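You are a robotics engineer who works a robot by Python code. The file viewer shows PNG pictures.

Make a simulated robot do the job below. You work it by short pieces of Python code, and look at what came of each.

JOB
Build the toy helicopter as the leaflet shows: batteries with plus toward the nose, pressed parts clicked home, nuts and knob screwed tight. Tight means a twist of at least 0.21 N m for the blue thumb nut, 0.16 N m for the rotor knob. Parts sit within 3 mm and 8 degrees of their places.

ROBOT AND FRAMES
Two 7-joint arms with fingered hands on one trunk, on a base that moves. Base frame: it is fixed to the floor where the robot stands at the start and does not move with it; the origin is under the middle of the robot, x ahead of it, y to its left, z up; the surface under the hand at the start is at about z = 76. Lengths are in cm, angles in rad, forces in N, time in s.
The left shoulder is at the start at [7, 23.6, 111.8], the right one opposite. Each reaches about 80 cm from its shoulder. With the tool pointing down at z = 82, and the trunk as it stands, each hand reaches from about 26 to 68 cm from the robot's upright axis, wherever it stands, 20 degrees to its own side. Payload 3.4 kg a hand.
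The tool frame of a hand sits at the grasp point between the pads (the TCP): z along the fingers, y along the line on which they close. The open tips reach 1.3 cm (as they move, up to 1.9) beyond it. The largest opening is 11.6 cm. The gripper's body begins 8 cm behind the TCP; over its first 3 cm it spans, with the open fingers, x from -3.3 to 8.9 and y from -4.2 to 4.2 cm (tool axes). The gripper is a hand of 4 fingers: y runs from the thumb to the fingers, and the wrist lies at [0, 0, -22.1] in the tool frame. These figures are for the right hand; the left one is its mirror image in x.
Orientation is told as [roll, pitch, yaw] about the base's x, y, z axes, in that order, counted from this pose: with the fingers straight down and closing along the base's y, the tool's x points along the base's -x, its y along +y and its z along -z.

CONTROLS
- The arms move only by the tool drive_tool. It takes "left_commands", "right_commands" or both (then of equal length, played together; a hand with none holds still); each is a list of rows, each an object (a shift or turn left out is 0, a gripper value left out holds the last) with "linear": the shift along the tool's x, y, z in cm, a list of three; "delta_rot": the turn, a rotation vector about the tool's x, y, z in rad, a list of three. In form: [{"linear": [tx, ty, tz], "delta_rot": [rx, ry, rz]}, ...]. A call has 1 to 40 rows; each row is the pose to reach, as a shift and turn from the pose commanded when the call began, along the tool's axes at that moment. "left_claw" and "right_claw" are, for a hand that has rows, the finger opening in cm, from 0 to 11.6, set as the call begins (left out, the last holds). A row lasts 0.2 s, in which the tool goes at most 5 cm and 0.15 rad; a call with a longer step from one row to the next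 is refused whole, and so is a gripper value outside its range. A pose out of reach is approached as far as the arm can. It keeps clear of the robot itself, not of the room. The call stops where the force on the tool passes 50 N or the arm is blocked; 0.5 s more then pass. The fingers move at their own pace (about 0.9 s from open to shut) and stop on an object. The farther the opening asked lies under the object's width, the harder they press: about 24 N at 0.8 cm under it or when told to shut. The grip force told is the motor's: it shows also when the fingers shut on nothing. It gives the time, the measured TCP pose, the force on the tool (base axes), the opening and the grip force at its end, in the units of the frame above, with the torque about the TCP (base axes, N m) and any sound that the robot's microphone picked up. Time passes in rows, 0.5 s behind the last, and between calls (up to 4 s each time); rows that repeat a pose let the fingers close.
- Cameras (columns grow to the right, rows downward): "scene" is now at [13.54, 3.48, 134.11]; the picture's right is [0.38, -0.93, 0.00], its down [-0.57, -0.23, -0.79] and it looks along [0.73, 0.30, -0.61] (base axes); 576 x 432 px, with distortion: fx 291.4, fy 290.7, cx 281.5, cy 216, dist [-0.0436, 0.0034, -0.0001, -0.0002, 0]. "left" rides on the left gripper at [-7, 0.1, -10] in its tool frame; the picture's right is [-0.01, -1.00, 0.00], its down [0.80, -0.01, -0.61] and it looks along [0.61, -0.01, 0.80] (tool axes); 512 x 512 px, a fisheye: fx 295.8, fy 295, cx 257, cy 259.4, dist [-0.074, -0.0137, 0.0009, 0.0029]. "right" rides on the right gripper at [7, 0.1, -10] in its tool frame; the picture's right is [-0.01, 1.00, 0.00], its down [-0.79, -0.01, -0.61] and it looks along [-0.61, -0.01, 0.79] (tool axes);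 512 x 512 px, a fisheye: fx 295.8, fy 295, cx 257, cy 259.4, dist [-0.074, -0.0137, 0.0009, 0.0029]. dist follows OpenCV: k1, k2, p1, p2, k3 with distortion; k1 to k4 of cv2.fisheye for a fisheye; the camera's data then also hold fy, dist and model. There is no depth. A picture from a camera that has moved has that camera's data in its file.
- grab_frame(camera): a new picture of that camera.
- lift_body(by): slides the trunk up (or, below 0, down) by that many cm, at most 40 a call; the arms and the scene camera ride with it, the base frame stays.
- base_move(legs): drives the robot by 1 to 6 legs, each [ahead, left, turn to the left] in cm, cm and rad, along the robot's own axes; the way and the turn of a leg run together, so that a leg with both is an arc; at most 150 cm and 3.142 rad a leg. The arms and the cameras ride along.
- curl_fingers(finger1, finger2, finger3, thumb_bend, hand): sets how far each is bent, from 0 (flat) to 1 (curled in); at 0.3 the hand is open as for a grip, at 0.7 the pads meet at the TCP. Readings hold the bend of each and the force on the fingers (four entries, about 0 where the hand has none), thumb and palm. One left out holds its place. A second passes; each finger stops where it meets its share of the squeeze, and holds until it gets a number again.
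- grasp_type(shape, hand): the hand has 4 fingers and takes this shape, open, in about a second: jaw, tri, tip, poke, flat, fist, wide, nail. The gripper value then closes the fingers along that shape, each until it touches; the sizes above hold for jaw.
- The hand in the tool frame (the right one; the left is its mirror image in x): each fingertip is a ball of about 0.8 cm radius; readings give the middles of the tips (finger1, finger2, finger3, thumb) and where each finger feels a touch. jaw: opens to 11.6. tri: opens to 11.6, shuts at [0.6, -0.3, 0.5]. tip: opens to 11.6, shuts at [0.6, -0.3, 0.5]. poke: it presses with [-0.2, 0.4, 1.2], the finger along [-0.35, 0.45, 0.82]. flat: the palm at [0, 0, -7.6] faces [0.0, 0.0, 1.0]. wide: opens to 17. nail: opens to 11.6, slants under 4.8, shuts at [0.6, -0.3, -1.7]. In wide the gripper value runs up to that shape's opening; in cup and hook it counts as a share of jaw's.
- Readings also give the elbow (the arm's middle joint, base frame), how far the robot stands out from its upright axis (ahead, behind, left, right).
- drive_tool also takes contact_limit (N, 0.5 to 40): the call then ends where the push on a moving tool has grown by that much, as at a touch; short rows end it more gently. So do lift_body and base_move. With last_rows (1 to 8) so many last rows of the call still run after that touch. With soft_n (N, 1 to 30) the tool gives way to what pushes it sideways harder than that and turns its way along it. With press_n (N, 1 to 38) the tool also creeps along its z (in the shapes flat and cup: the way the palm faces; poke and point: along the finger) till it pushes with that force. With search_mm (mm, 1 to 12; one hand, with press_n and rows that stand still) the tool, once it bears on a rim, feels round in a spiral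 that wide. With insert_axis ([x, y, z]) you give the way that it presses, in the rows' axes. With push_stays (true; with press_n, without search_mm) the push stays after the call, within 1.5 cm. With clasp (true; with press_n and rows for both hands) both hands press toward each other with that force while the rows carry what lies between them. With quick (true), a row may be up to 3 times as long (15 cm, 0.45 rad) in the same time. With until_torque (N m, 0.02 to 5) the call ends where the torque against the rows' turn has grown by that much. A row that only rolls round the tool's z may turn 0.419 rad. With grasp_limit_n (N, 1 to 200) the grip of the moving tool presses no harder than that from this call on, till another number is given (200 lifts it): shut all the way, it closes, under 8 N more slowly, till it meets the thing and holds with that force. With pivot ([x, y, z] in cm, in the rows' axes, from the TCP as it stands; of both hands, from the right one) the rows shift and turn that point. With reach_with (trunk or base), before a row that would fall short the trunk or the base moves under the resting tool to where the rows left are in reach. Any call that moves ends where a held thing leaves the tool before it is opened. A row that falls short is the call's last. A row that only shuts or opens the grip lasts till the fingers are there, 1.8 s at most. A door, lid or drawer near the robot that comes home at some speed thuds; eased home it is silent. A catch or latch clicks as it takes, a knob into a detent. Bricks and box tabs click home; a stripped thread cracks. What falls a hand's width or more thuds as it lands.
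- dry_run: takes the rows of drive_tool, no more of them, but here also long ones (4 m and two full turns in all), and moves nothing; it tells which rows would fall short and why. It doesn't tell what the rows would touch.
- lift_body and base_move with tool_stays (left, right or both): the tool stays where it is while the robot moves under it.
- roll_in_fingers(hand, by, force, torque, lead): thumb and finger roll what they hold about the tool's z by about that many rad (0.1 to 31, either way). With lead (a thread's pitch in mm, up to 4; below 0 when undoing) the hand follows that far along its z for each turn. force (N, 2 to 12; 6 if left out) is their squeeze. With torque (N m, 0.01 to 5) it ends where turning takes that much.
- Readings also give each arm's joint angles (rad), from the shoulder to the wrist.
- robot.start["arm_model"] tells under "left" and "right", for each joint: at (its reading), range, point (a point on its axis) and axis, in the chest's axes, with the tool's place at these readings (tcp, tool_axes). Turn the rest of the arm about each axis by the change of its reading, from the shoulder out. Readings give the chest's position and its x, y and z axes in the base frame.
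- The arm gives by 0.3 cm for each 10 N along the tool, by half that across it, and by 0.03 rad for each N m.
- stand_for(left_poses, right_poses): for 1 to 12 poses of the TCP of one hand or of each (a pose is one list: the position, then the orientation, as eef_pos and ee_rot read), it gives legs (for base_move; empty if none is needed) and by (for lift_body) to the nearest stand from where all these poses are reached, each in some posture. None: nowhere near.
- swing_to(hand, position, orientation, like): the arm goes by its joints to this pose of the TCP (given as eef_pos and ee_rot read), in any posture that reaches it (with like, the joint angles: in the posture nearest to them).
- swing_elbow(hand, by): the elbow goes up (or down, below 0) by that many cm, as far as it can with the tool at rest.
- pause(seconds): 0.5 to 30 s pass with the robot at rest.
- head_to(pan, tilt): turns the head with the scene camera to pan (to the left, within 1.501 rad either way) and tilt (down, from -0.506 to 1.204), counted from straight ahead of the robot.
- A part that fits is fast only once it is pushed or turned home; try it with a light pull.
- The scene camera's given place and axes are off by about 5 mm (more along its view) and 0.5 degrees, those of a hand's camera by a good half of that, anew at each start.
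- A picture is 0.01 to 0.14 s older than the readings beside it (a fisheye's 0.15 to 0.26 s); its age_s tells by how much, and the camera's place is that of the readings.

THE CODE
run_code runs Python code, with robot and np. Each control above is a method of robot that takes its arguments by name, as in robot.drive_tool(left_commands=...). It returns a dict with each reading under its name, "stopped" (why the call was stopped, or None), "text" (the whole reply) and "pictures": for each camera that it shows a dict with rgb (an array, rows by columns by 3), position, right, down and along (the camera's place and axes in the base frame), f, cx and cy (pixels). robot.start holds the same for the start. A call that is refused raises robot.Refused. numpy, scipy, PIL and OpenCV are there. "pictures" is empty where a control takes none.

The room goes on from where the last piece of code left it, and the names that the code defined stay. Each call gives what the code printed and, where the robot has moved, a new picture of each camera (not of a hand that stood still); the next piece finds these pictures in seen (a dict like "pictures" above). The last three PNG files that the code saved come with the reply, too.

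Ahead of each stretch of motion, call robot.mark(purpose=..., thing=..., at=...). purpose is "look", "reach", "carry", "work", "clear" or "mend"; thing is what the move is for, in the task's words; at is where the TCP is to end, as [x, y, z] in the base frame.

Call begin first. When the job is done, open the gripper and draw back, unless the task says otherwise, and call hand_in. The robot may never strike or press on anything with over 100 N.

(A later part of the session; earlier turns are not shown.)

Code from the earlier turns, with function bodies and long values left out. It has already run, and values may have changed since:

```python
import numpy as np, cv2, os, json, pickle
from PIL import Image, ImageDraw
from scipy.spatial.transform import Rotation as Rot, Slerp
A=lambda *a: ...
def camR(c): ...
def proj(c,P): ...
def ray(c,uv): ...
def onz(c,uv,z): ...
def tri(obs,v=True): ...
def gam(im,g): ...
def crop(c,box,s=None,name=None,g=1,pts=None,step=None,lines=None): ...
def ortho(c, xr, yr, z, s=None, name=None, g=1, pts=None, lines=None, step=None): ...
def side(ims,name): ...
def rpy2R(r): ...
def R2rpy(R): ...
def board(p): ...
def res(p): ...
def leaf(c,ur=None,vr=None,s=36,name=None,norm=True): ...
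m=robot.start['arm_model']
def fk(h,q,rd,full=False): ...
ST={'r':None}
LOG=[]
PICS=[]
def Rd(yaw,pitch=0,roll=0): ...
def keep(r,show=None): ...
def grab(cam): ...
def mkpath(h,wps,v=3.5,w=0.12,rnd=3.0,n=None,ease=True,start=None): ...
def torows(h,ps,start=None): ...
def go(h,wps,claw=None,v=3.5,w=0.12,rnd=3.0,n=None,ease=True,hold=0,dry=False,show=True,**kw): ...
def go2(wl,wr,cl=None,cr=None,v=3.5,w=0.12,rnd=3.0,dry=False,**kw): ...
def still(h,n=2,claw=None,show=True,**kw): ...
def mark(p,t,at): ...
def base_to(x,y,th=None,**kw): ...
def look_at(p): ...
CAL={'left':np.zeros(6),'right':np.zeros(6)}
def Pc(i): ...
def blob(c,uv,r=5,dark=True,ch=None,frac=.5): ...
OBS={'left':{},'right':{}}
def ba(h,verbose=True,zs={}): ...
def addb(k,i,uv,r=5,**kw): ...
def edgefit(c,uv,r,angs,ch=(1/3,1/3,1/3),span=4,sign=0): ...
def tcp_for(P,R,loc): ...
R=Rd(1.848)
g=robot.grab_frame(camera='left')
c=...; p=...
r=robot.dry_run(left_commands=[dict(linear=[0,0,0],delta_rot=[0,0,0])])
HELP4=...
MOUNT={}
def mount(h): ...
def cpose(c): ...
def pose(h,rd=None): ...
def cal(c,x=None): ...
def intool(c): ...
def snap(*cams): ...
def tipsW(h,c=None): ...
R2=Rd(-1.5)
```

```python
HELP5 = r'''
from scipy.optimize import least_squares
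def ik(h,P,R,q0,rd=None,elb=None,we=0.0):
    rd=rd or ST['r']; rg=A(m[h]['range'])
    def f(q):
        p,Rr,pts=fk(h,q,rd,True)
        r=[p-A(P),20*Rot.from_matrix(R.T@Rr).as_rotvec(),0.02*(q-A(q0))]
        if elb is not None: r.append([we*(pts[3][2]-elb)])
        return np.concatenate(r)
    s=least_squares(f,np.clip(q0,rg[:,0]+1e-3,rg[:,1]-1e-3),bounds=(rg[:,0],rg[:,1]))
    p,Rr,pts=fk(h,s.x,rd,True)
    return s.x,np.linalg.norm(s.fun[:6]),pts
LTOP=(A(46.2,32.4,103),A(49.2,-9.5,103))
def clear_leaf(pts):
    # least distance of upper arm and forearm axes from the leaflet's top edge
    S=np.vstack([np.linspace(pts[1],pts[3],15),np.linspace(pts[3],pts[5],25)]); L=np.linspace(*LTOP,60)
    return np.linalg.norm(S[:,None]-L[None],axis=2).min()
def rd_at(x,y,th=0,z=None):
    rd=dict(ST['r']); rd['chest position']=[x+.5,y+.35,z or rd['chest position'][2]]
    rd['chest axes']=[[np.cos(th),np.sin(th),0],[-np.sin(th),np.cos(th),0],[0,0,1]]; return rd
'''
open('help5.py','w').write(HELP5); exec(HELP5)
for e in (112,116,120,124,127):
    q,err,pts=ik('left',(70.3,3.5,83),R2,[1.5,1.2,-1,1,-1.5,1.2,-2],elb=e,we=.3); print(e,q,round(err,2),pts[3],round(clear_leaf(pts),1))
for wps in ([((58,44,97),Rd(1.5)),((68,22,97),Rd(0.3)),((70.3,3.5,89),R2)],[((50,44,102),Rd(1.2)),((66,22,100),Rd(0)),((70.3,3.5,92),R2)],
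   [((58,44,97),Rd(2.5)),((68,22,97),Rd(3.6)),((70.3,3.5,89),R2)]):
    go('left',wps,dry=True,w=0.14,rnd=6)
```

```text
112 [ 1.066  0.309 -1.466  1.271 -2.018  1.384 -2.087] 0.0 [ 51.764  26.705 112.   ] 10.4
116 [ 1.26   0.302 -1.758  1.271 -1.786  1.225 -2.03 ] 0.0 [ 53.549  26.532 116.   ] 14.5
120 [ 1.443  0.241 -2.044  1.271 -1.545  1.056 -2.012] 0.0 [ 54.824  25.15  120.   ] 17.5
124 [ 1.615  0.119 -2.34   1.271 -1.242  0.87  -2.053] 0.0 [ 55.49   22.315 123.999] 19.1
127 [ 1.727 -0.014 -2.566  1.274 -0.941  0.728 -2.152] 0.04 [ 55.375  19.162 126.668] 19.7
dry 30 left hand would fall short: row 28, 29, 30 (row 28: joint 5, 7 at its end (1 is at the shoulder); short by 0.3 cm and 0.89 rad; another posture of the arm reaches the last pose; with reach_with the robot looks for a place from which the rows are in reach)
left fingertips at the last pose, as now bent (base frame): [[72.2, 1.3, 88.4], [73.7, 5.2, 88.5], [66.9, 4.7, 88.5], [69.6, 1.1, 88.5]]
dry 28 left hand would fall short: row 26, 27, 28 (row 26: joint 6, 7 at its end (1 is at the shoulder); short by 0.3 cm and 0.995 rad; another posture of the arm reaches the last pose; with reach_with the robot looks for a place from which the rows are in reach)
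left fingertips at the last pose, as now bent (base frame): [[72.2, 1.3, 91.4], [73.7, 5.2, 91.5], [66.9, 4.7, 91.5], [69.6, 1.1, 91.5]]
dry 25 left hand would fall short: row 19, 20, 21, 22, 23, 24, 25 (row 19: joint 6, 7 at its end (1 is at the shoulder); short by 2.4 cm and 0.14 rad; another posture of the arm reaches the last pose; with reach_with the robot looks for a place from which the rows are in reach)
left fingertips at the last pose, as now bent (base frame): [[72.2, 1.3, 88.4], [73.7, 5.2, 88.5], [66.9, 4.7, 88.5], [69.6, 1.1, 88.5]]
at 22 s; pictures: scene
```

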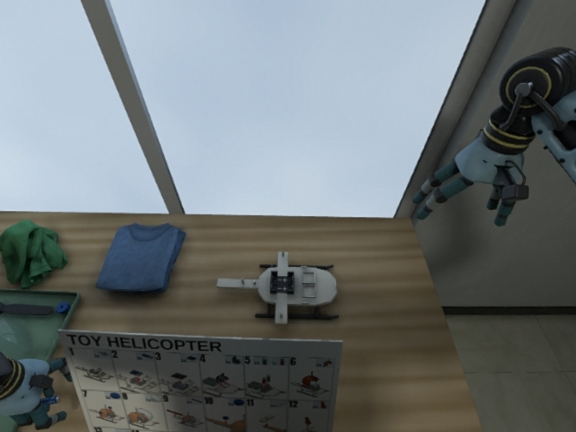

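```python
HELP6 = r'''
def torows(h,ps,start=None):
    p0,Rr=start or pose(h); out=[]; prev=np.zeros(3)
    for p,R in ps:
        rv=Rot.from_matrix(Rr.T@R).as_rotvec(); a=np.linalg.norm(rv)
        if a>1e-6:
            cands=[rv/a*(a+k*2*np.pi) for k in(-1,0,1)]; rv=min(cands,key=lambda x:np.linalg.norm(x-prev))
        prev=rv; out.append(dict(linear=[float(x) for x in Rr.T@(p-p0)],delta_rot=[float(x) for x in rv]))
    return out
'''
open('help6.py','w').write(HELP6); exec(HELP6)
W1=[((52,44,93),Rd(1.1)),((66,28,97),Rd(-0.1)),((70.3,4.5,91),R2)]
r=go('left',W1,dry=True,w=0.14,rnd=6)
if 'every row' in r['text']:
    go('left',W1,w=0.14,rnd=6)
    c=snap('left'); print(clear_leaf(fk('left',ST['r']['left_joint angles'],ST['r'],True)[2]))
    crop(c,(130,20,390,280),name='a.png',g=.7)
```

```text
dry 26 every row is in reach
left fingertips at the last pose, as now bent (base frame): [[72.2, 2.3, 90.4], [73.7, 6.2, 90.5], [66.9, 5.7, 90.5], [69.6, 2.1, 90.5]]
t 28.2 stopped: None | base [21.04, -2.56, -0.008] chest z 124.94 | pics []
  left [70.39, 4.17, 91.04] [-0.002, 0.003, -1.499] F [-0.4, 0.0, -0.2] T [0.02, 0.02, 0.0] w 1.0 gf 2.8 ff [3.6, 0.0, 0.1, 0.0, 3.6, 0.1] fingers
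    tips [[-1.87, 1.5, 0.54], [1.91, 3.37, 0.5], [1.93, -3.38, 0.45], [-1.92, -1.0, 0.54]] q [1.038, 0.377, -1.222, 1.48, -2.075, 1.646, -2.066] elb [51.26, 27.95, 112.3]
  > left_touch: [[-1.81, 0.9, 0.72], -, -, [-1.77, -0.41, 0.68]]
  > left joints allow a turn about the tool's z of: [0.873, -5.411]
pic left 14 pose [70.384  3.973 90.962] [-0.003  0.001 -1.497]
10.745802012095345
at 28 s; pictures: scene, right, left, a.png
```

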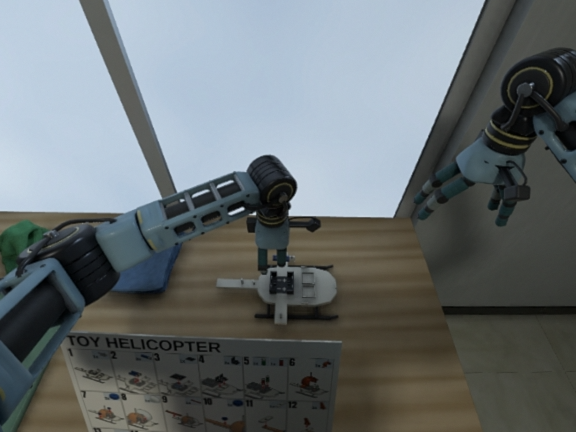

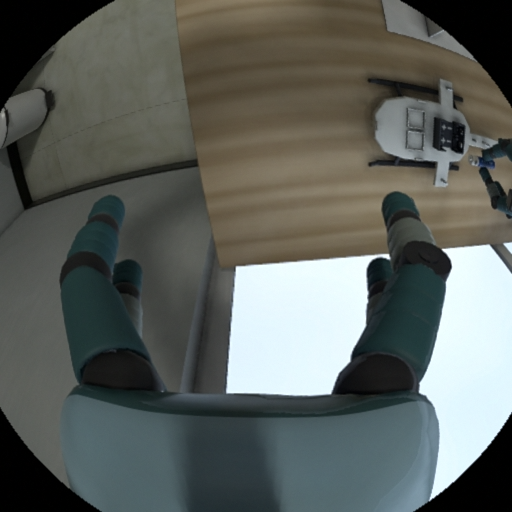

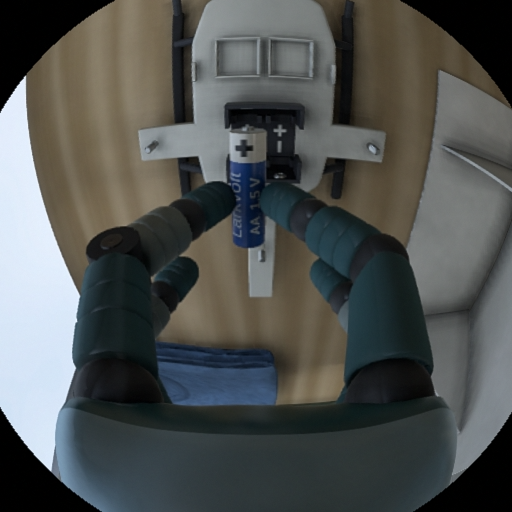

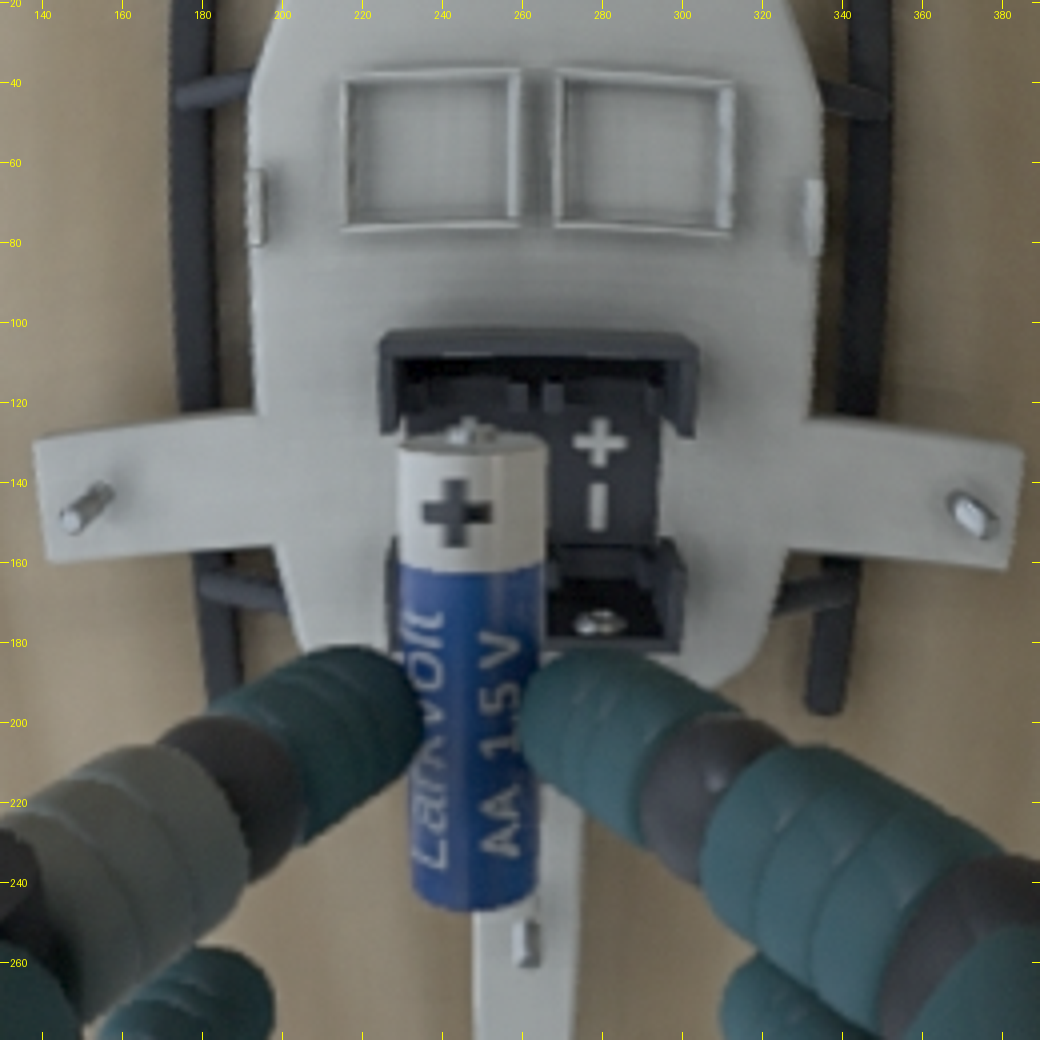

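```python
cr=snap('right'); cs=snap('scene')
print([(c['id'],c['cam']) for c in PICS[10:]])
ortho(Pc(14),(59,81),(-12,20),79.3,s=45,name='a.png',g=.7)
crop(cr,(360,70,512,200),s=9,name='b.png',g=.8)
crop(Pc(14),(210,90,320,200),s=10,name='c.png',g=.5)
```

```text
pic right 15 pose [ 71.859 -28.543 108.867] [ 0.001  0.002 -0.003]
pic scene 16
[(10, 'left'), (11, 'left'), (12, 'left'), (13, 'left'), (14, 'left'), (15, 'right'), (16, 'scene')]
at 28 s; pictures: a.png, b.png, c.png
```

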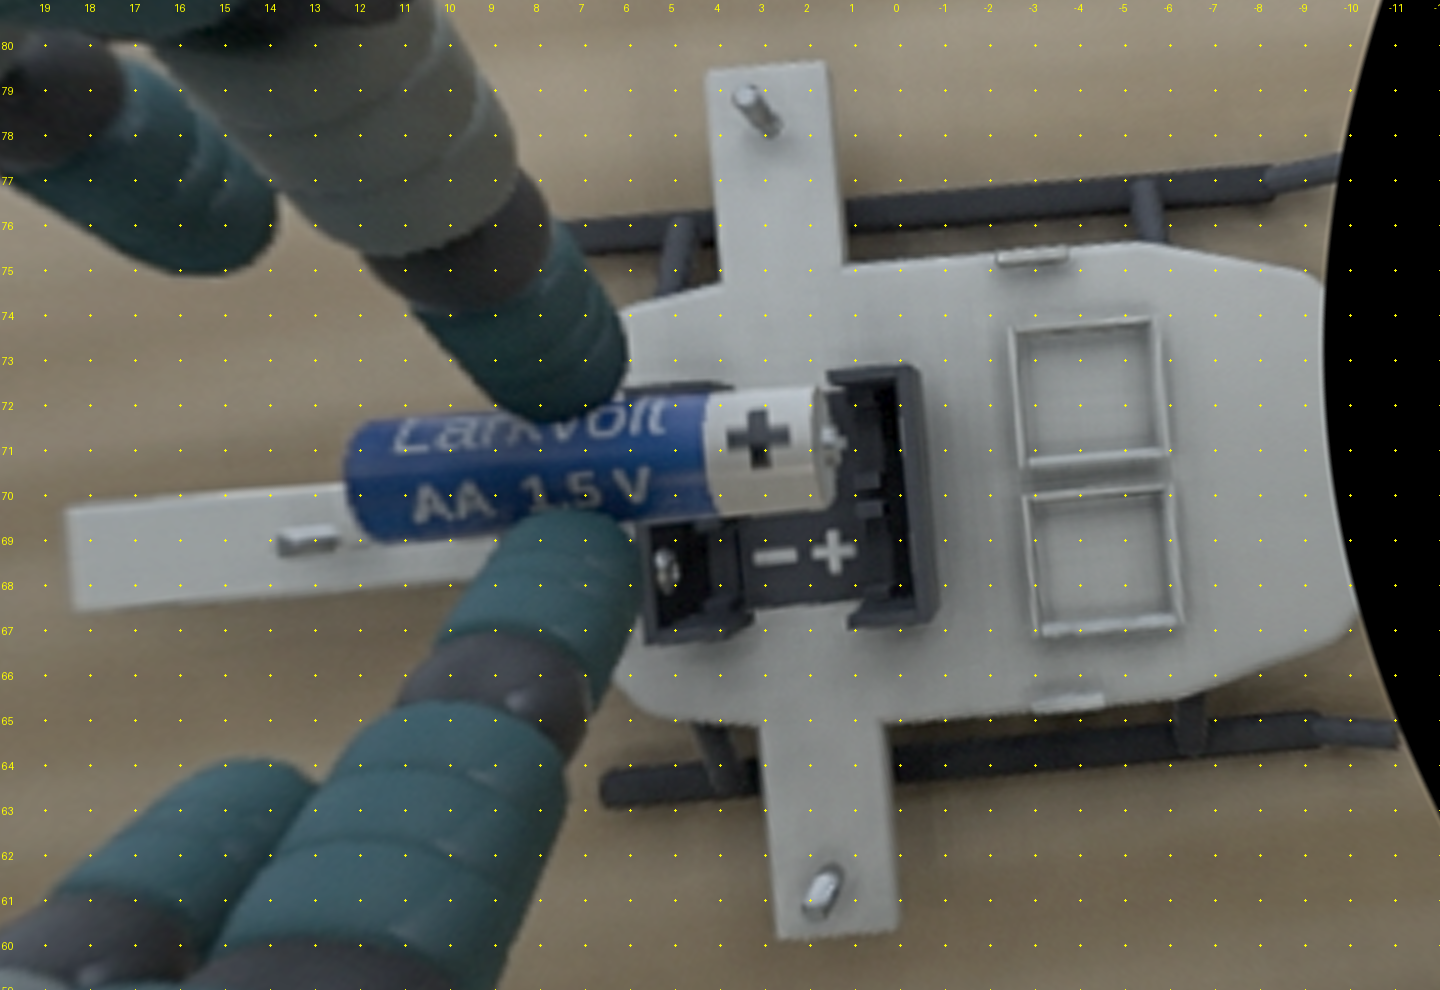

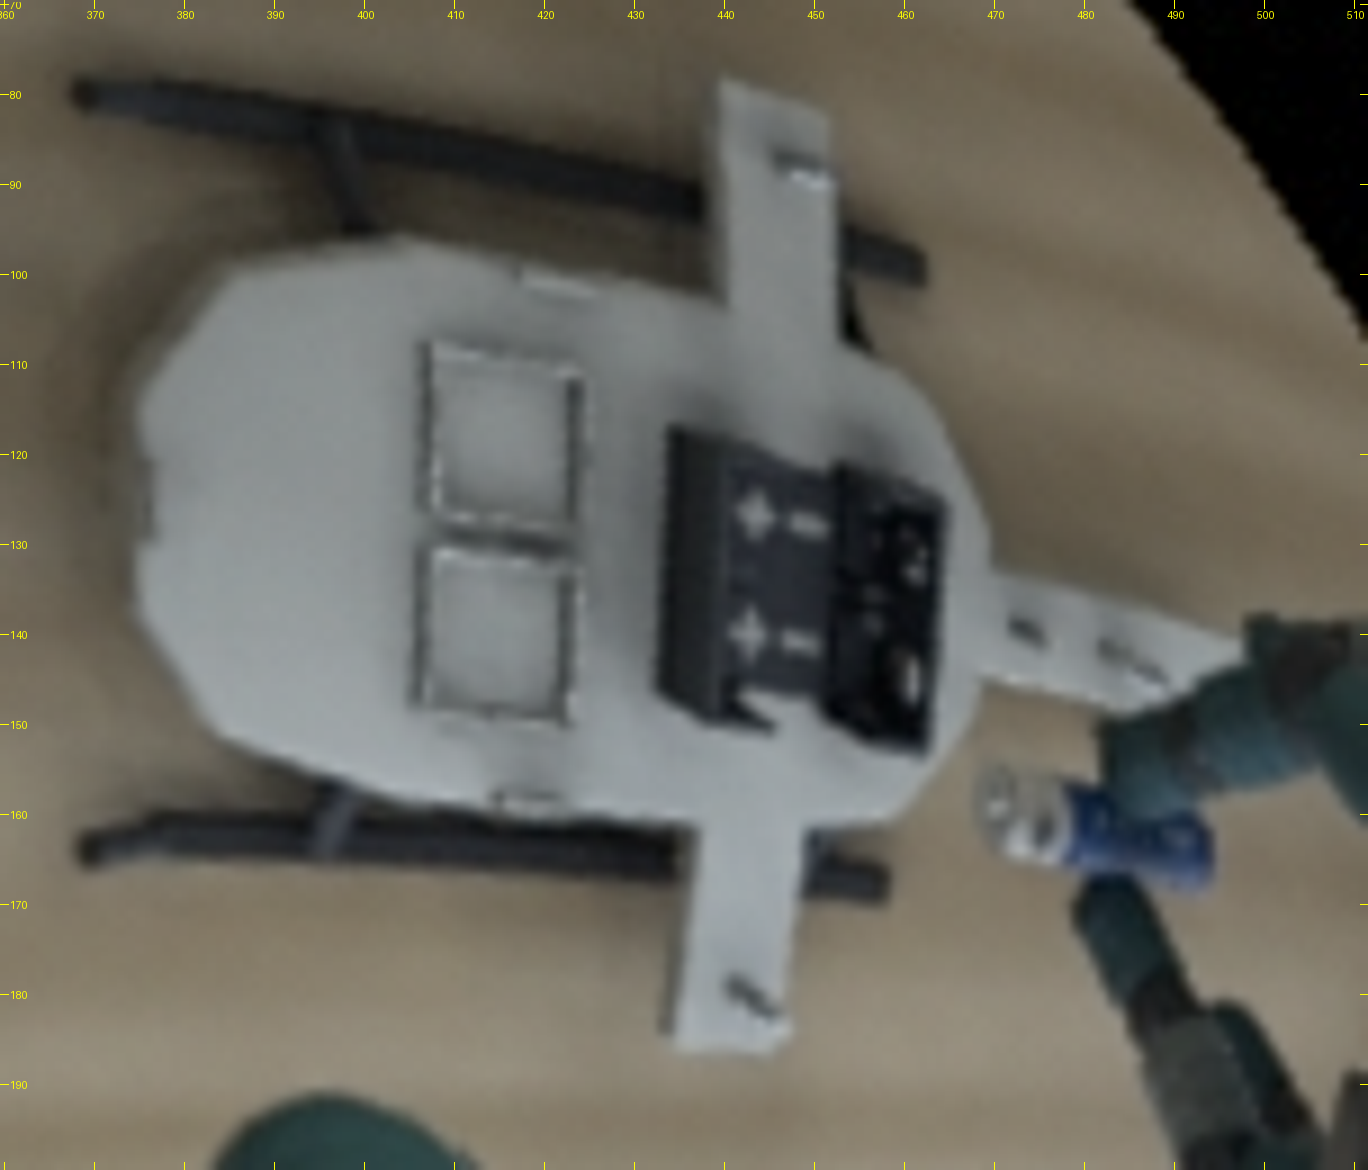

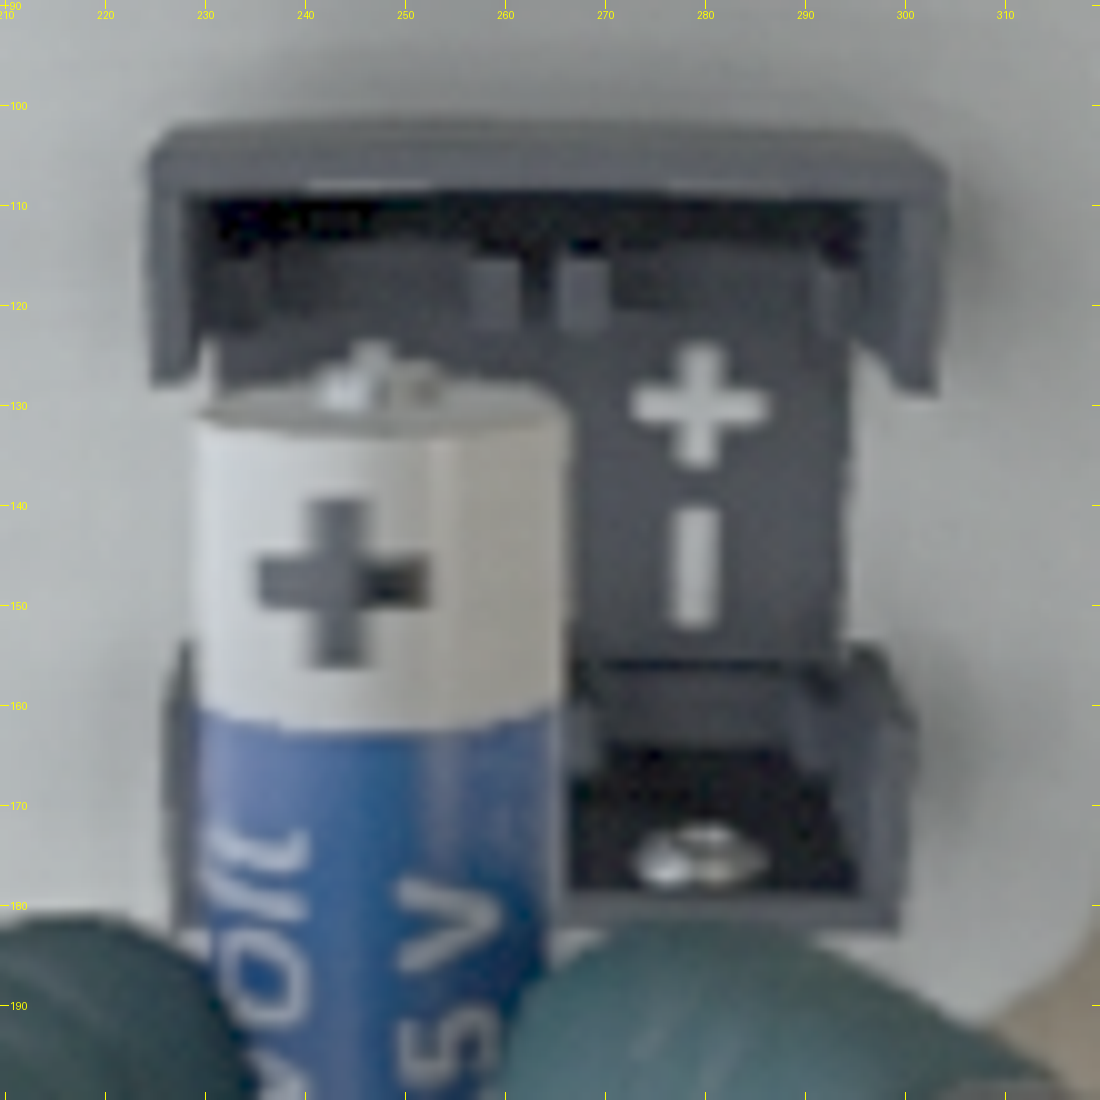

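```python
def swivel(pts):
    s,e,w=pts[1],pts[3],pts[5]; u=(w-s)/np.linalg.norm(w-s); d=e-s-((e-s)@u)*u
    dn=A(0,0,-1)-(-u[2])*u; dn/=np.linalg.norm(dn); lf=np.cross(u,dn)*-1
    return np.degrees(np.arctan2(d@lf,d@dn))
for L in LOG:
    if 'left_joint angles' in L:
        pts=fk('left',L['left_joint angles'],L,True)[2]; print(L['time_s'],round(swivel(pts)),pts[3],L['left_joint angles'])
def iks(h,P,R,q0,rd,sw):
    rg=A(m[h]['range'])
    def f(q):
        p,Rr,pts=fk(h,q,rd,True)
        return np.concatenate([p-A(P),20*Rot.from_matrix(R.T@Rr).as_rotvec(),0.01*(q-A(q0)),[.05*(swivel(pts)-sw)]])
    s=least_squares(f,np.clip(q0,rg[:,0]+1e-3,rg[:,1]-1e-3),bounds=(rg[:,0],rg[:,1]))
    return s.x,np.linalg.norm(s.fun[:6]),fk(h,s.x,rd,True)[2]
q0=ST['r']['left_joint angles']; sw=swivel(fk('left',q0,ST['r'],True)[2])
for (x,y,z) in [(21,-2.5,125),(21,-2.5,130),(23,-2.5,132),(23,2,130),(23,5,127),(23,-8,133)]:
    out=[]
    for P in [(70,4,81),(70,-6,82)]:
        q,e,pts=iks('left',P,R2,q0,rd_at(x,y,0,z),sw); out.append((round(e,1),pts[3].round(),round(clear_leaf(pts),1),round(q[3],2)))
    print(x,y,z,out)
```

```text
0.0 -105 [  2.582  49.258 120.821] [0.672, 2.004, -0.761, 1.468, -1.234, 1.566, -1.96]
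1.5 -105 [  2.615  49.285 120.786] [0.672, 2.002, -0.759, 1.468, -1.234, 1.567, -1.962]
3.1 -105 [  2.625  49.275 120.786] [0.672, 2.002, -0.759, 1.468, -1.234, 1.567, -1.962]
5.4 -105 [  2.721  49.319 133.686] [0.679, 1.997, -0.766, 1.468, -1.241, 1.566, -1.958]
7.5 -105 [ 21.18   59.555 133.589] [0.679, 1.995, -0.764, 1.466, -1.241, 1.567, -1.958]
8.4 -105 [ 20.972  59.42  133.752] [0.679, 1.997, -0.766, 1.47, -1.239, 1.566, -1.957]
12.9 -146 [ 20.599  58.076 136.626] [0.408, 2.154, -1.435, 2.227, -1.639, 0.52, 0.443]
14.4 -145 [ 23.72   60.754 129.404] [0.374, 1.852, -1.503, 2.1, -2.046, 0.497, 0.831]
16.3 -146 [ 24.452  61.047 127.508] [0.361, 1.778, -1.518, 2.03, -2.073, 0.471, 0.848]
17.4 -146 [ 24.43   61.052 127.553] [0.36, 1.78, -1.52, 2.032, -2.08, 0.469, 0.853]
18.6 -146 [ 24.432  60.963 127.646] [0.36, 1.782, -1.518, 2.035, -2.082, 0.475, 0.855]
20.2 -145 [ 23.528  60.591 130.173] [0.363, 1.881, -1.487, 2.119, -2.007, 0.49, 0.796]
21.6 -145 [ 26.37   48.175 130.077] [0.363, 1.883, -1.487, 2.119, -2.007, 0.489, 0.798]
28.2 -65 [ 51.738  28.221 112.385] [1.038, 0.377, -1.222, 1.48, -2.075, 1.646, -2.066]
21 -2.5 125 [(np.float64(0.0), array([ 50.,  26., 109.]), np.float64(7.2), np.float64(1.25)), (np.float64(0.0), array([ 52.,  17., 111.]), np.float64(9.2), np.float64(0.94))]
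21 -2.5 130 [(np.float64(0.0), array([ 50.,  24., 113.]), np.float64(10.1), np.float64(1.07)), (np.float64(0.0), array([ 50.,  15., 115.]), np.float64(11.8), np.float64(0.69))]
23 -2.5 132 [(np.float64(0.0), array([ 51.,  25., 114.]), np.float64(11.4), np.float64(1.11)), (np.float64(0.0), array([ 52.,  15., 116.]), np.float64(13.0), np.float64(0.76))]
23 2 130 [(np.float64(0.0), array([ 52.,  26., 113.]), np.float64(11.2), np.float64(1.06)), (np.float64(0.0), array([ 51.,  15., 116.]), np.float64(12.7), np.float64(0.54))]
23 5 127 [(np.float64(0.0), array([ 53.,  28., 111.]), np.float64(10.2), np.float64(1.07)), (np.float64(0.1), array([ 51.,  16., 115.]), np.float64(11.8), np.float64(0.48))]
23 -8 133 [(np.float64(0.0), array([ 49.,  23., 114.]), np.float64(10.9), np.float64(1.18)), (np.float64(0.0), array([ 51.,  15., 116.]), np.float64(12.7), np.float64(0.97))]
at 28 s; pictures: none, as the robot has not moved
```

```python
keep(robot.lift_body(by=5,tool_stays='left'),'left')
go('left',[(tcp_for((70.98,2.4,84.2),R2,(-1.9,0.3,0.9)),R2)],v=2.5)
def cl(): return round(clear_leaf(fk('left',ST['r']['left_joint angles'],ST['r'],True)[2]),1)
c,cr=snap('left','right'); print(cl())
crop(c,(60,0,460,330),s=3,name='a.png',g=.7)
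```

```text
t 29.7 stopped: None | base [21.04, -2.56, -0.008] chest z 129.78 | pics []
  left [70.42, 3.99, 90.91] [-0.002, 0.003, -1.499] F [-0.2, -0.5, 0.0] T [0.04, 0.04, 0.0] w 0.99 gf 3.9 ff [3.6, 0.0, 0.0, 0.0, 3.5, 0.1] fingers
    tips [[-1.87, 1.5, 0.54], [1.91, 3.37, 0.5], [1.93, -3.38, 0.45], [-1.92, -1.0, 0.54]] q [0.974, 0.349, -1.26, 1.391, -2.133, 1.545, -2.103] elb [50.65, 27.51, 115.58]
  > left_touch: [[-1.77, 0.88, 0.65], -, -, [-1.74, -0.38, 0.66]]
t 30.9 stopped: None | base [21.04, -2.56, -0.008] chest z 129.78 | pics []
  left [70.48, 4.59, 85.1] [0.002, 0.006, -1.505] F [-0.2, 0.5, -1.0] T [-0.02, -0.01, 0.02] w 0.99 gf 4.2 ff [3.6, 0.1, 0.0, 0.0, 3.5, 0.0] fingers
    tips [[-1.87, 1.5, 0.54], [1.91, 3.37, 0.5], [1.93, -3.38, 0.45], [-1.92, -1.0, 0.54]] q [0.918, 0.309, -1.316, 1.243, -2.175, 1.403, -2.168] elb [50.11, 26.61, 113.9]
  > left_touch: [[-1.79, 0.88, 0.7], -, -, [-1.9, -0.4, 0.72]]
  > left joints allow a turn about the tool's z of: [0.873, -5.411]
pic left 18 pose [70.632  4.456 85.188] [ 0.002  0.004 -1.507]
pic right 19 pose [ 71.869 -28.533 113.938] [-0.001  0.002 -0.003]
11.6
at 31 s; pictures: scene, right, left, a.png
```

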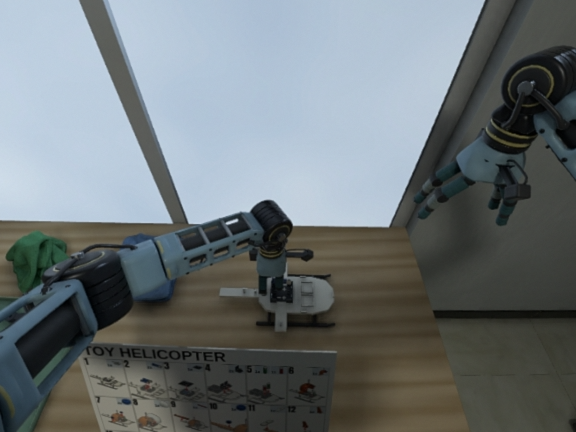

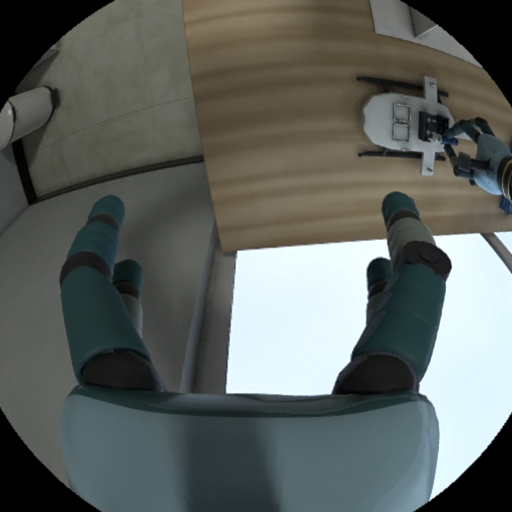

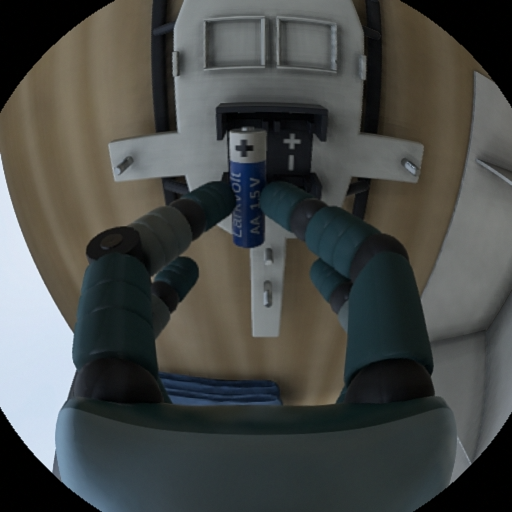

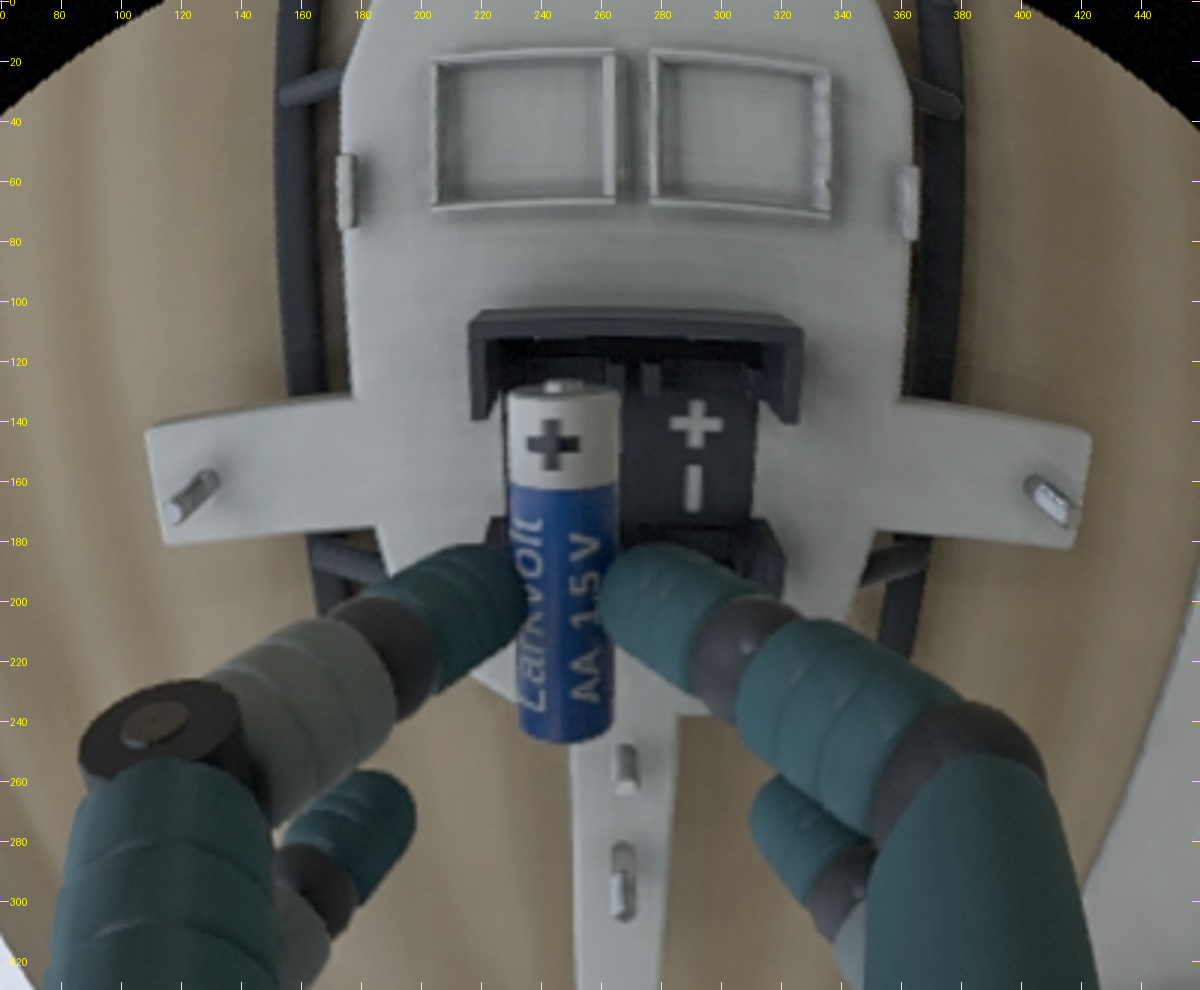

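```python
HELP7 = r'''
def find_edges(c,P,T,span=3,minstr=3,ch=None,sign=0):
    # P,T: 3D points and tangents; gives edge pixel, normal, strength
    uv=proj(c,P); d=proj(c,P+0.02*T)-uv; d/=np.linalg.norm(d,axis=1)[:,None]+1e-12; n=np.stack([-d[:,1],d[:,0]],1)
    t=np.arange(-span-1.5,span+1.51,.25); im=c['rgb'].astype(np.float32); acc=0
    for k in(-1,0,1):
        Q=uv[:,None]+t[None,:,None]*n[:,None]+k*d[:,None]
        acc=acc+cv2.remap(im,Q[...,0].astype(np.float32),Q[...,1].astype(np.float32),cv2.INTER_CUBIC)/3
    from scipy.ndimage import gaussian_filter1d
    gr=gaussian_filter1d(acc,2,axis=1,order=1)*4
    if ch is None: g=np.linalg.norm(gr,axis=2)
    else:
        g=gr@A(ch); g=np.abs(g) if sign==0 else g*sign
    g[:,:6]=0; g[:,-6:]=0
    i=g.argmax(1); ar=np.arange(len(i)); i=np.clip(i,1,len(t)-2)
    a,b,e=g[ar,i-1],g[ar,i],g[ar,i+1]; off=np.clip(.5*(a-e)/(a-2*b+e-1e-9),-1,1)
    s=t[i]+off*.25; ok=(b>minstr)&(np.abs(s)<span-.2)&(uv[:,0]>3)&(uv[:,1]>3)&(uv[:,0]<im.shape[1]-4)&(uv[:,1]<im.shape[0]-4)
    return uv+s[:,None]*n,n,ok
def seg(a,b,n=8):
    a,b=A(a),A(b); return np.linspace(a,b,n),np.tile((b-a)/np.linalg.norm(b-a),(n,1))
def arc(cen,r,a0,a1,n=10,u=(1,0,0),v=(0,1,0)):
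    t=np.radians(np.linspace(a0,a1,n))[:,None]; u,v=A(u),A(v)
    return A(cen)+r*(np.cos(t)*u+np.sin(t)*v),-np.sin(t)*u+np.cos(t)*v
def cat(L): return np.vstack([a for a,b in L]),np.vstack([b for a,b in L])
def Rz(a): return Rot.from_euler('z',a).as_matrix()
def efit(model,x0,cams,spans=(4,2.5,1.5),prior=None,verbose=True,**kw):
    # model(x,k)->(P,T) for camera k
    x=A(x0)
    for sp in spans:
        M=[find_edges(c,*model(x,k),sp,**kw) for k,c in enumerate(cams)]
        def f(y):
            r=[(((proj(c,model(y,k)[0])-M[k][0])*M[k][1]).sum(1))[M[k][2]] for k,c in enumerate(cams)]
            if prior is not None: r.append((y-A(x0))/A(prior)*.5)
            return np.concatenate(r)
        s=least_squares(f,x,loss='cauchy',f_scale=.5); x=s.x
    if verbose:
        try: sd=np.sqrt(np.diag(np.linalg.inv(s.jac.T@s.jac)))*.5
        except Exception: sd=None
        print('fit',x,'sd',sd,'n',len(s.fun),'med',round(float(np.median(np.abs(s.fun))),2))
    return x
def dots(c,P,box,name=None,s=None,g=.7):
    im=crop(c,box,s=s,g=g); x0,y0=int(round(box[0])),int(round(box[1])); s=im.size[0]/(int(round(box[2]))-x0); d=ImageDraw.Draw(im)
    for u,v in proj(c,P):
        X,Y=(u-x0+.5)*s,(v-y0+.5)*s; d.ellipse([X-1.5,Y-1.5,X+1.5,Y+1.5],fill=(255,0,255))
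    if name: im.save(name)
    return im
def bbox(c,P,pad=20):
    uv=proj(c,P); return (*(uv.min(0)-pad),*(uv.max(0)+pad))
'''
open('help7.py','w').write(HELP7); exec(HELP7)
def ch_edges(x,cam_pos,use=('rear','ends','stub','stubend')):
    x0,y0,z0,yaw,w,L,s,E=x[:8]; Rc=Rz(yaw); o=A(x0,y0,z0); Ls=[]
    if 'rear' in use: Ls+=[seg((-w,5.6,0),(-w,9.3,0)),seg((-w,-5.6,0),(-w,-9.3,0))]
    if 'front' in use: Ls+=[seg((w,5.6,0),(w,9.3,0)),seg((w,-5.6,0),(w,-9.3,0))]
    if 'ends' in use: Ls+=[seg((-1,L,0),(1,L,0),6),seg((-1,-L,0),(1,-L,0),6)]
    if 'stub' in use: Ls+=[seg((-11.5,s,0),(-15.7,s,0)),seg((-11.5,-s,0),(-15.7,-s,0))]
    if 'stubend' in use: Ls+=[seg((-E,-.8,0),(-E,.8,0),5)]
    if 'side' in use: Ls+=[seg((1.8,x[8],0),(4.3,x[8],0),6),seg((1.8,-x[8],0),(4.3,-x[8],0),6)]
    P,T=cat(Ls); return o+P@Rc.T,T@Rc.T
cams=[Pc(14),Pc(17),Pc(18)]
xc=efit(lambda x,k:ch_edges(x,None,('rear','ends','stub','stubend','side')),[69.87,2.15,79.3,-1.49,1.35,9.7,1.15,16.3,5.05],cams,spans=(6,4,2,1.5))
for i in (14,17,18): addb('plusS',i,proj(Pc(i),A(68.75,1.5,79.35)),10 if i==18 else 8,dark=False)
print(tri([(Pc(i),uv) for i,uv in OBS['left']['plusS'].items()]))
side([dots(Pc(i),ch_edges(xc,None,('rear','ends','stub','stubend','side','front'))[0],(90,40,440,350),s=2) for i in(14,18)],'a.png')
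```

```text
fit [69.91   1.746 79.422 -1.49   1.54   9.649  1.176 16.43   5.116] sd [ 3.048 37.986  0.181  0.001 38.159  0.071  0.016 38.247  0.042] n 141 med 0.31
tri [68.546  1.772 77.41 ] res [[0.2, -1.3], [-0.8, 1.6], [0.4, -0.2]]
[68.546  1.772 77.41 ]
at 31 s; pictures: a.png
```

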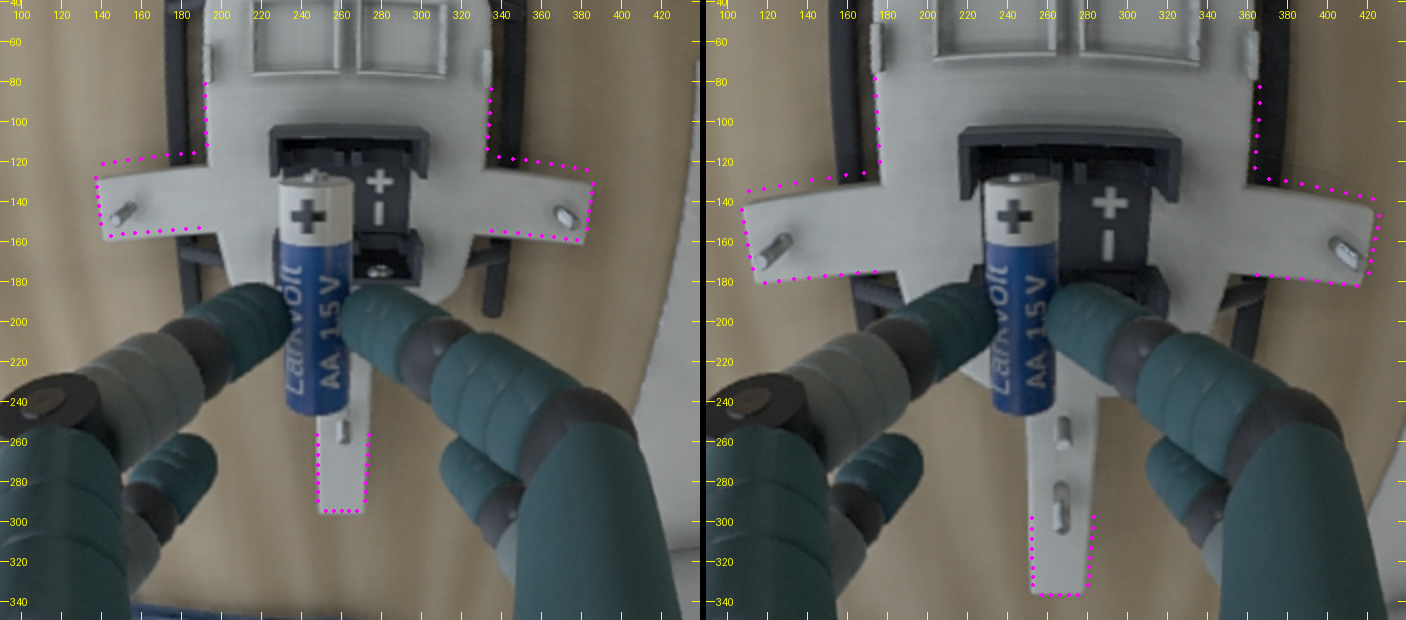

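```python
def shift(a,b,box):
    x0,y0,x1,y1=box; f=lambda c:cv2.cvtColor(c['rgb'],cv2.COLOR_RGB2GRAY)[y0:y1,x0:x1].astype(np.float32)
    M=np.eye(2,3,dtype=np.float32); cv2.findTransformECC(f(a),f(b),M,cv2.MOTION_TRANSLATION); return M[:,2]
c2=grab('left')
for c in (PICS[18],seen['left'],c2): print(c['position'],c['along'],c['age_s'],shift(PICS[18],c,(340,120,440,190)),shift(PICS[18],c,(190,10,350,80)))
print(PICS[17]['position'],PICS[14]['position'],shift(PICS[14],PICS[17],(190,20,350,90)))
```

```text
[71.07 -2.45 95.06] [-0.043  0.609 -0.792] 0.226 [0. 0.] [-0. -0.]
[71.07 -2.45 95.06] [-0.043  0.609 -0.792] 0.226 [ 0.007 -0.01 ] [-0.006 -0.001]
[71.07 -2.45 95.06] [-0.043  0.609 -0.792] 0.226 [-0.015  0.001] [-0.009 -0.002]
[ 70.86  -3.05 100.83] [ 70.94  -2.9  100.85] [-0.025 -1.611]
at 31 s; pictures: none, as the robot has not moved
```

```python
keep(robot.pause(seconds=0.5),'left')
c2=snap('left')
print(c2['p0'],c2['age_s'],shift(PICS[18],c2,(340,120,440,190)),shift(PICS[18],c2,(190,10,350,80)),shift(PICS[18],c2,(100,120,190,190)))
```

```text
t 31.4 stopped: None | base [21.04, -2.56, -0.008] chest z 129.78 | pics []
  left [70.48, 4.59, 85.09] [0.004, 0.006, -1.505] F [-0.7, -0.1, -0.2] T [0.04, 0.0, 0.02] w 0.99 gf 3.4 ff [3.4, 0.0, 0.0, 0.0, 3.5, 0.1] fingers
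    tips [[-1.87, 1.5, 0.54], [1.91, 3.37, 0.5], [1.93, -3.38, 0.45], [-1.92, -1.0, 0.54]] q [0.918, 0.311, -1.316, 1.244, -2.175, 1.403, -2.168] elb [50.11, 26.61, 113.9]
  > left_mean force: [0.17, 0.12, -0.2]
  > left_touch: [[-1.8, 0.87, 0.75], -, -, [-1.91, -0.42, 0.73]]
  > right_mean force: [-0.21, -0.52, -0.25]
pic left 21 pose [70.63   4.463 85.176] [ 0.003  0.003 -1.507]
[71.06 -2.44 95.05] 0.235 [1.974 1.337] [ 0.862 -0.309] [-0.348  1.053]
at 31 s; pictures: scene
```

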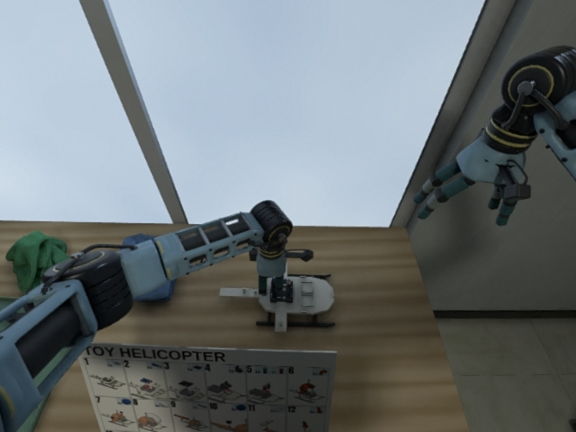

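```python
def ch_model(x,use=('rear','ends','stub','stubend','side')): return ch_edges([x[0],x[1],x[2],x[3],1.3,x[4],x[5],x[6],x[7]],None,use)
cams=[Pc(17),Pc(21)]
xc=efit(lambda x,k:ch_model(x),[69.9,2.1,79.4,-1.49,9.65,1.17,16.3,5.1],cams,spans=(5,3,2,1.5))
def cyl_sil(cpos,cen,ax,r,s0,s1,n=8):
    ax=ax/np.linalg.norm(ax); d=cpos-cen; d=d-(d@ax)*ax; D=np.linalg.norm(d); e1=d/D; e2=np.cross(ax,e1); ca=r/D; sa=np.sqrt(1-ca*ca)
    return [seg(cen+s0*ax+r*(ca*e1+sg*sa*e2),cen+s1*ax+r*(ca*e1+sg*sa*e2),n) for sg in(1,-1)],e1,e2
def bat_model(x,c,r=0.7,L=4.9,up=A(0,0,1),held=True):
    cen=x[:3]; ax=A(np.cos(x[3])*np.cos(x[4]),np.sin(x[3])*np.cos(x[4]),np.sin(x[4])); cp=c['position']
    near=np.sign((cp-cen)@ax)
    Ls,e1,e2=cyl_sil(cp,cen,ax,r,near*1.1,near*(L/2-.15),8)
    L2,_,_=cyl_sil(cp,cen,ax,r,-near*1.5,-near*(L/2-.1),4); Ls+=L2
    Ls.append(arc(cen-near*L/2*ax,r,-60,60,9,e1,e2)); Ls.append(arc(cen+near*L/2*ax,r,-60,60,9,e1,e2))
    return cat(Ls)
c=Pc(10)
xb=efit(lambda x,k:bat_model([*x[:2],77.15,x[2],0]*1 if 0 else A(x[0],x[1],77.15,x[2],0),c,x[3],x[4]),[36.1,58.15,1.85,.7,4.9],[c],spans=(5,3,2))
rb,Lb=xb[3:5]
ct=intool(PICS[21])
xh=efit(lambda x,k:bat_model(x,ct,rb,Lb),[-1.9,.3,.7,np.pi,0],[ct],spans=(5,3,2))
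side([dots(Pc(21),ch_model(xc,('rear','ends','stub','stubend','side','front'))[0],(90,40,440,350),s=3),dots(ct,bat_model(xh,ct,rb,Lb)[0],(200,110,300,260),s=6)],'a.png')
```

```text
fit [69.899  1.775 80.167 -1.492  9.32   1.159 15.643  4.936] sd [0.01  0.033 0.087 0.001 0.048 0.018 0.076 0.027] n 106 med 0.21
fit [36.221 58.123  1.883  0.706  4.996] sd [0.01  0.012 0.005 0.006 0.024] n 31 med 0.29
fit [-1.765  0.266  1.144  3.133 -0.002] sd [0.04  0.006 0.073 0.003 0.016] n 29 med 0.18
at 31 s; pictures: a.png
```

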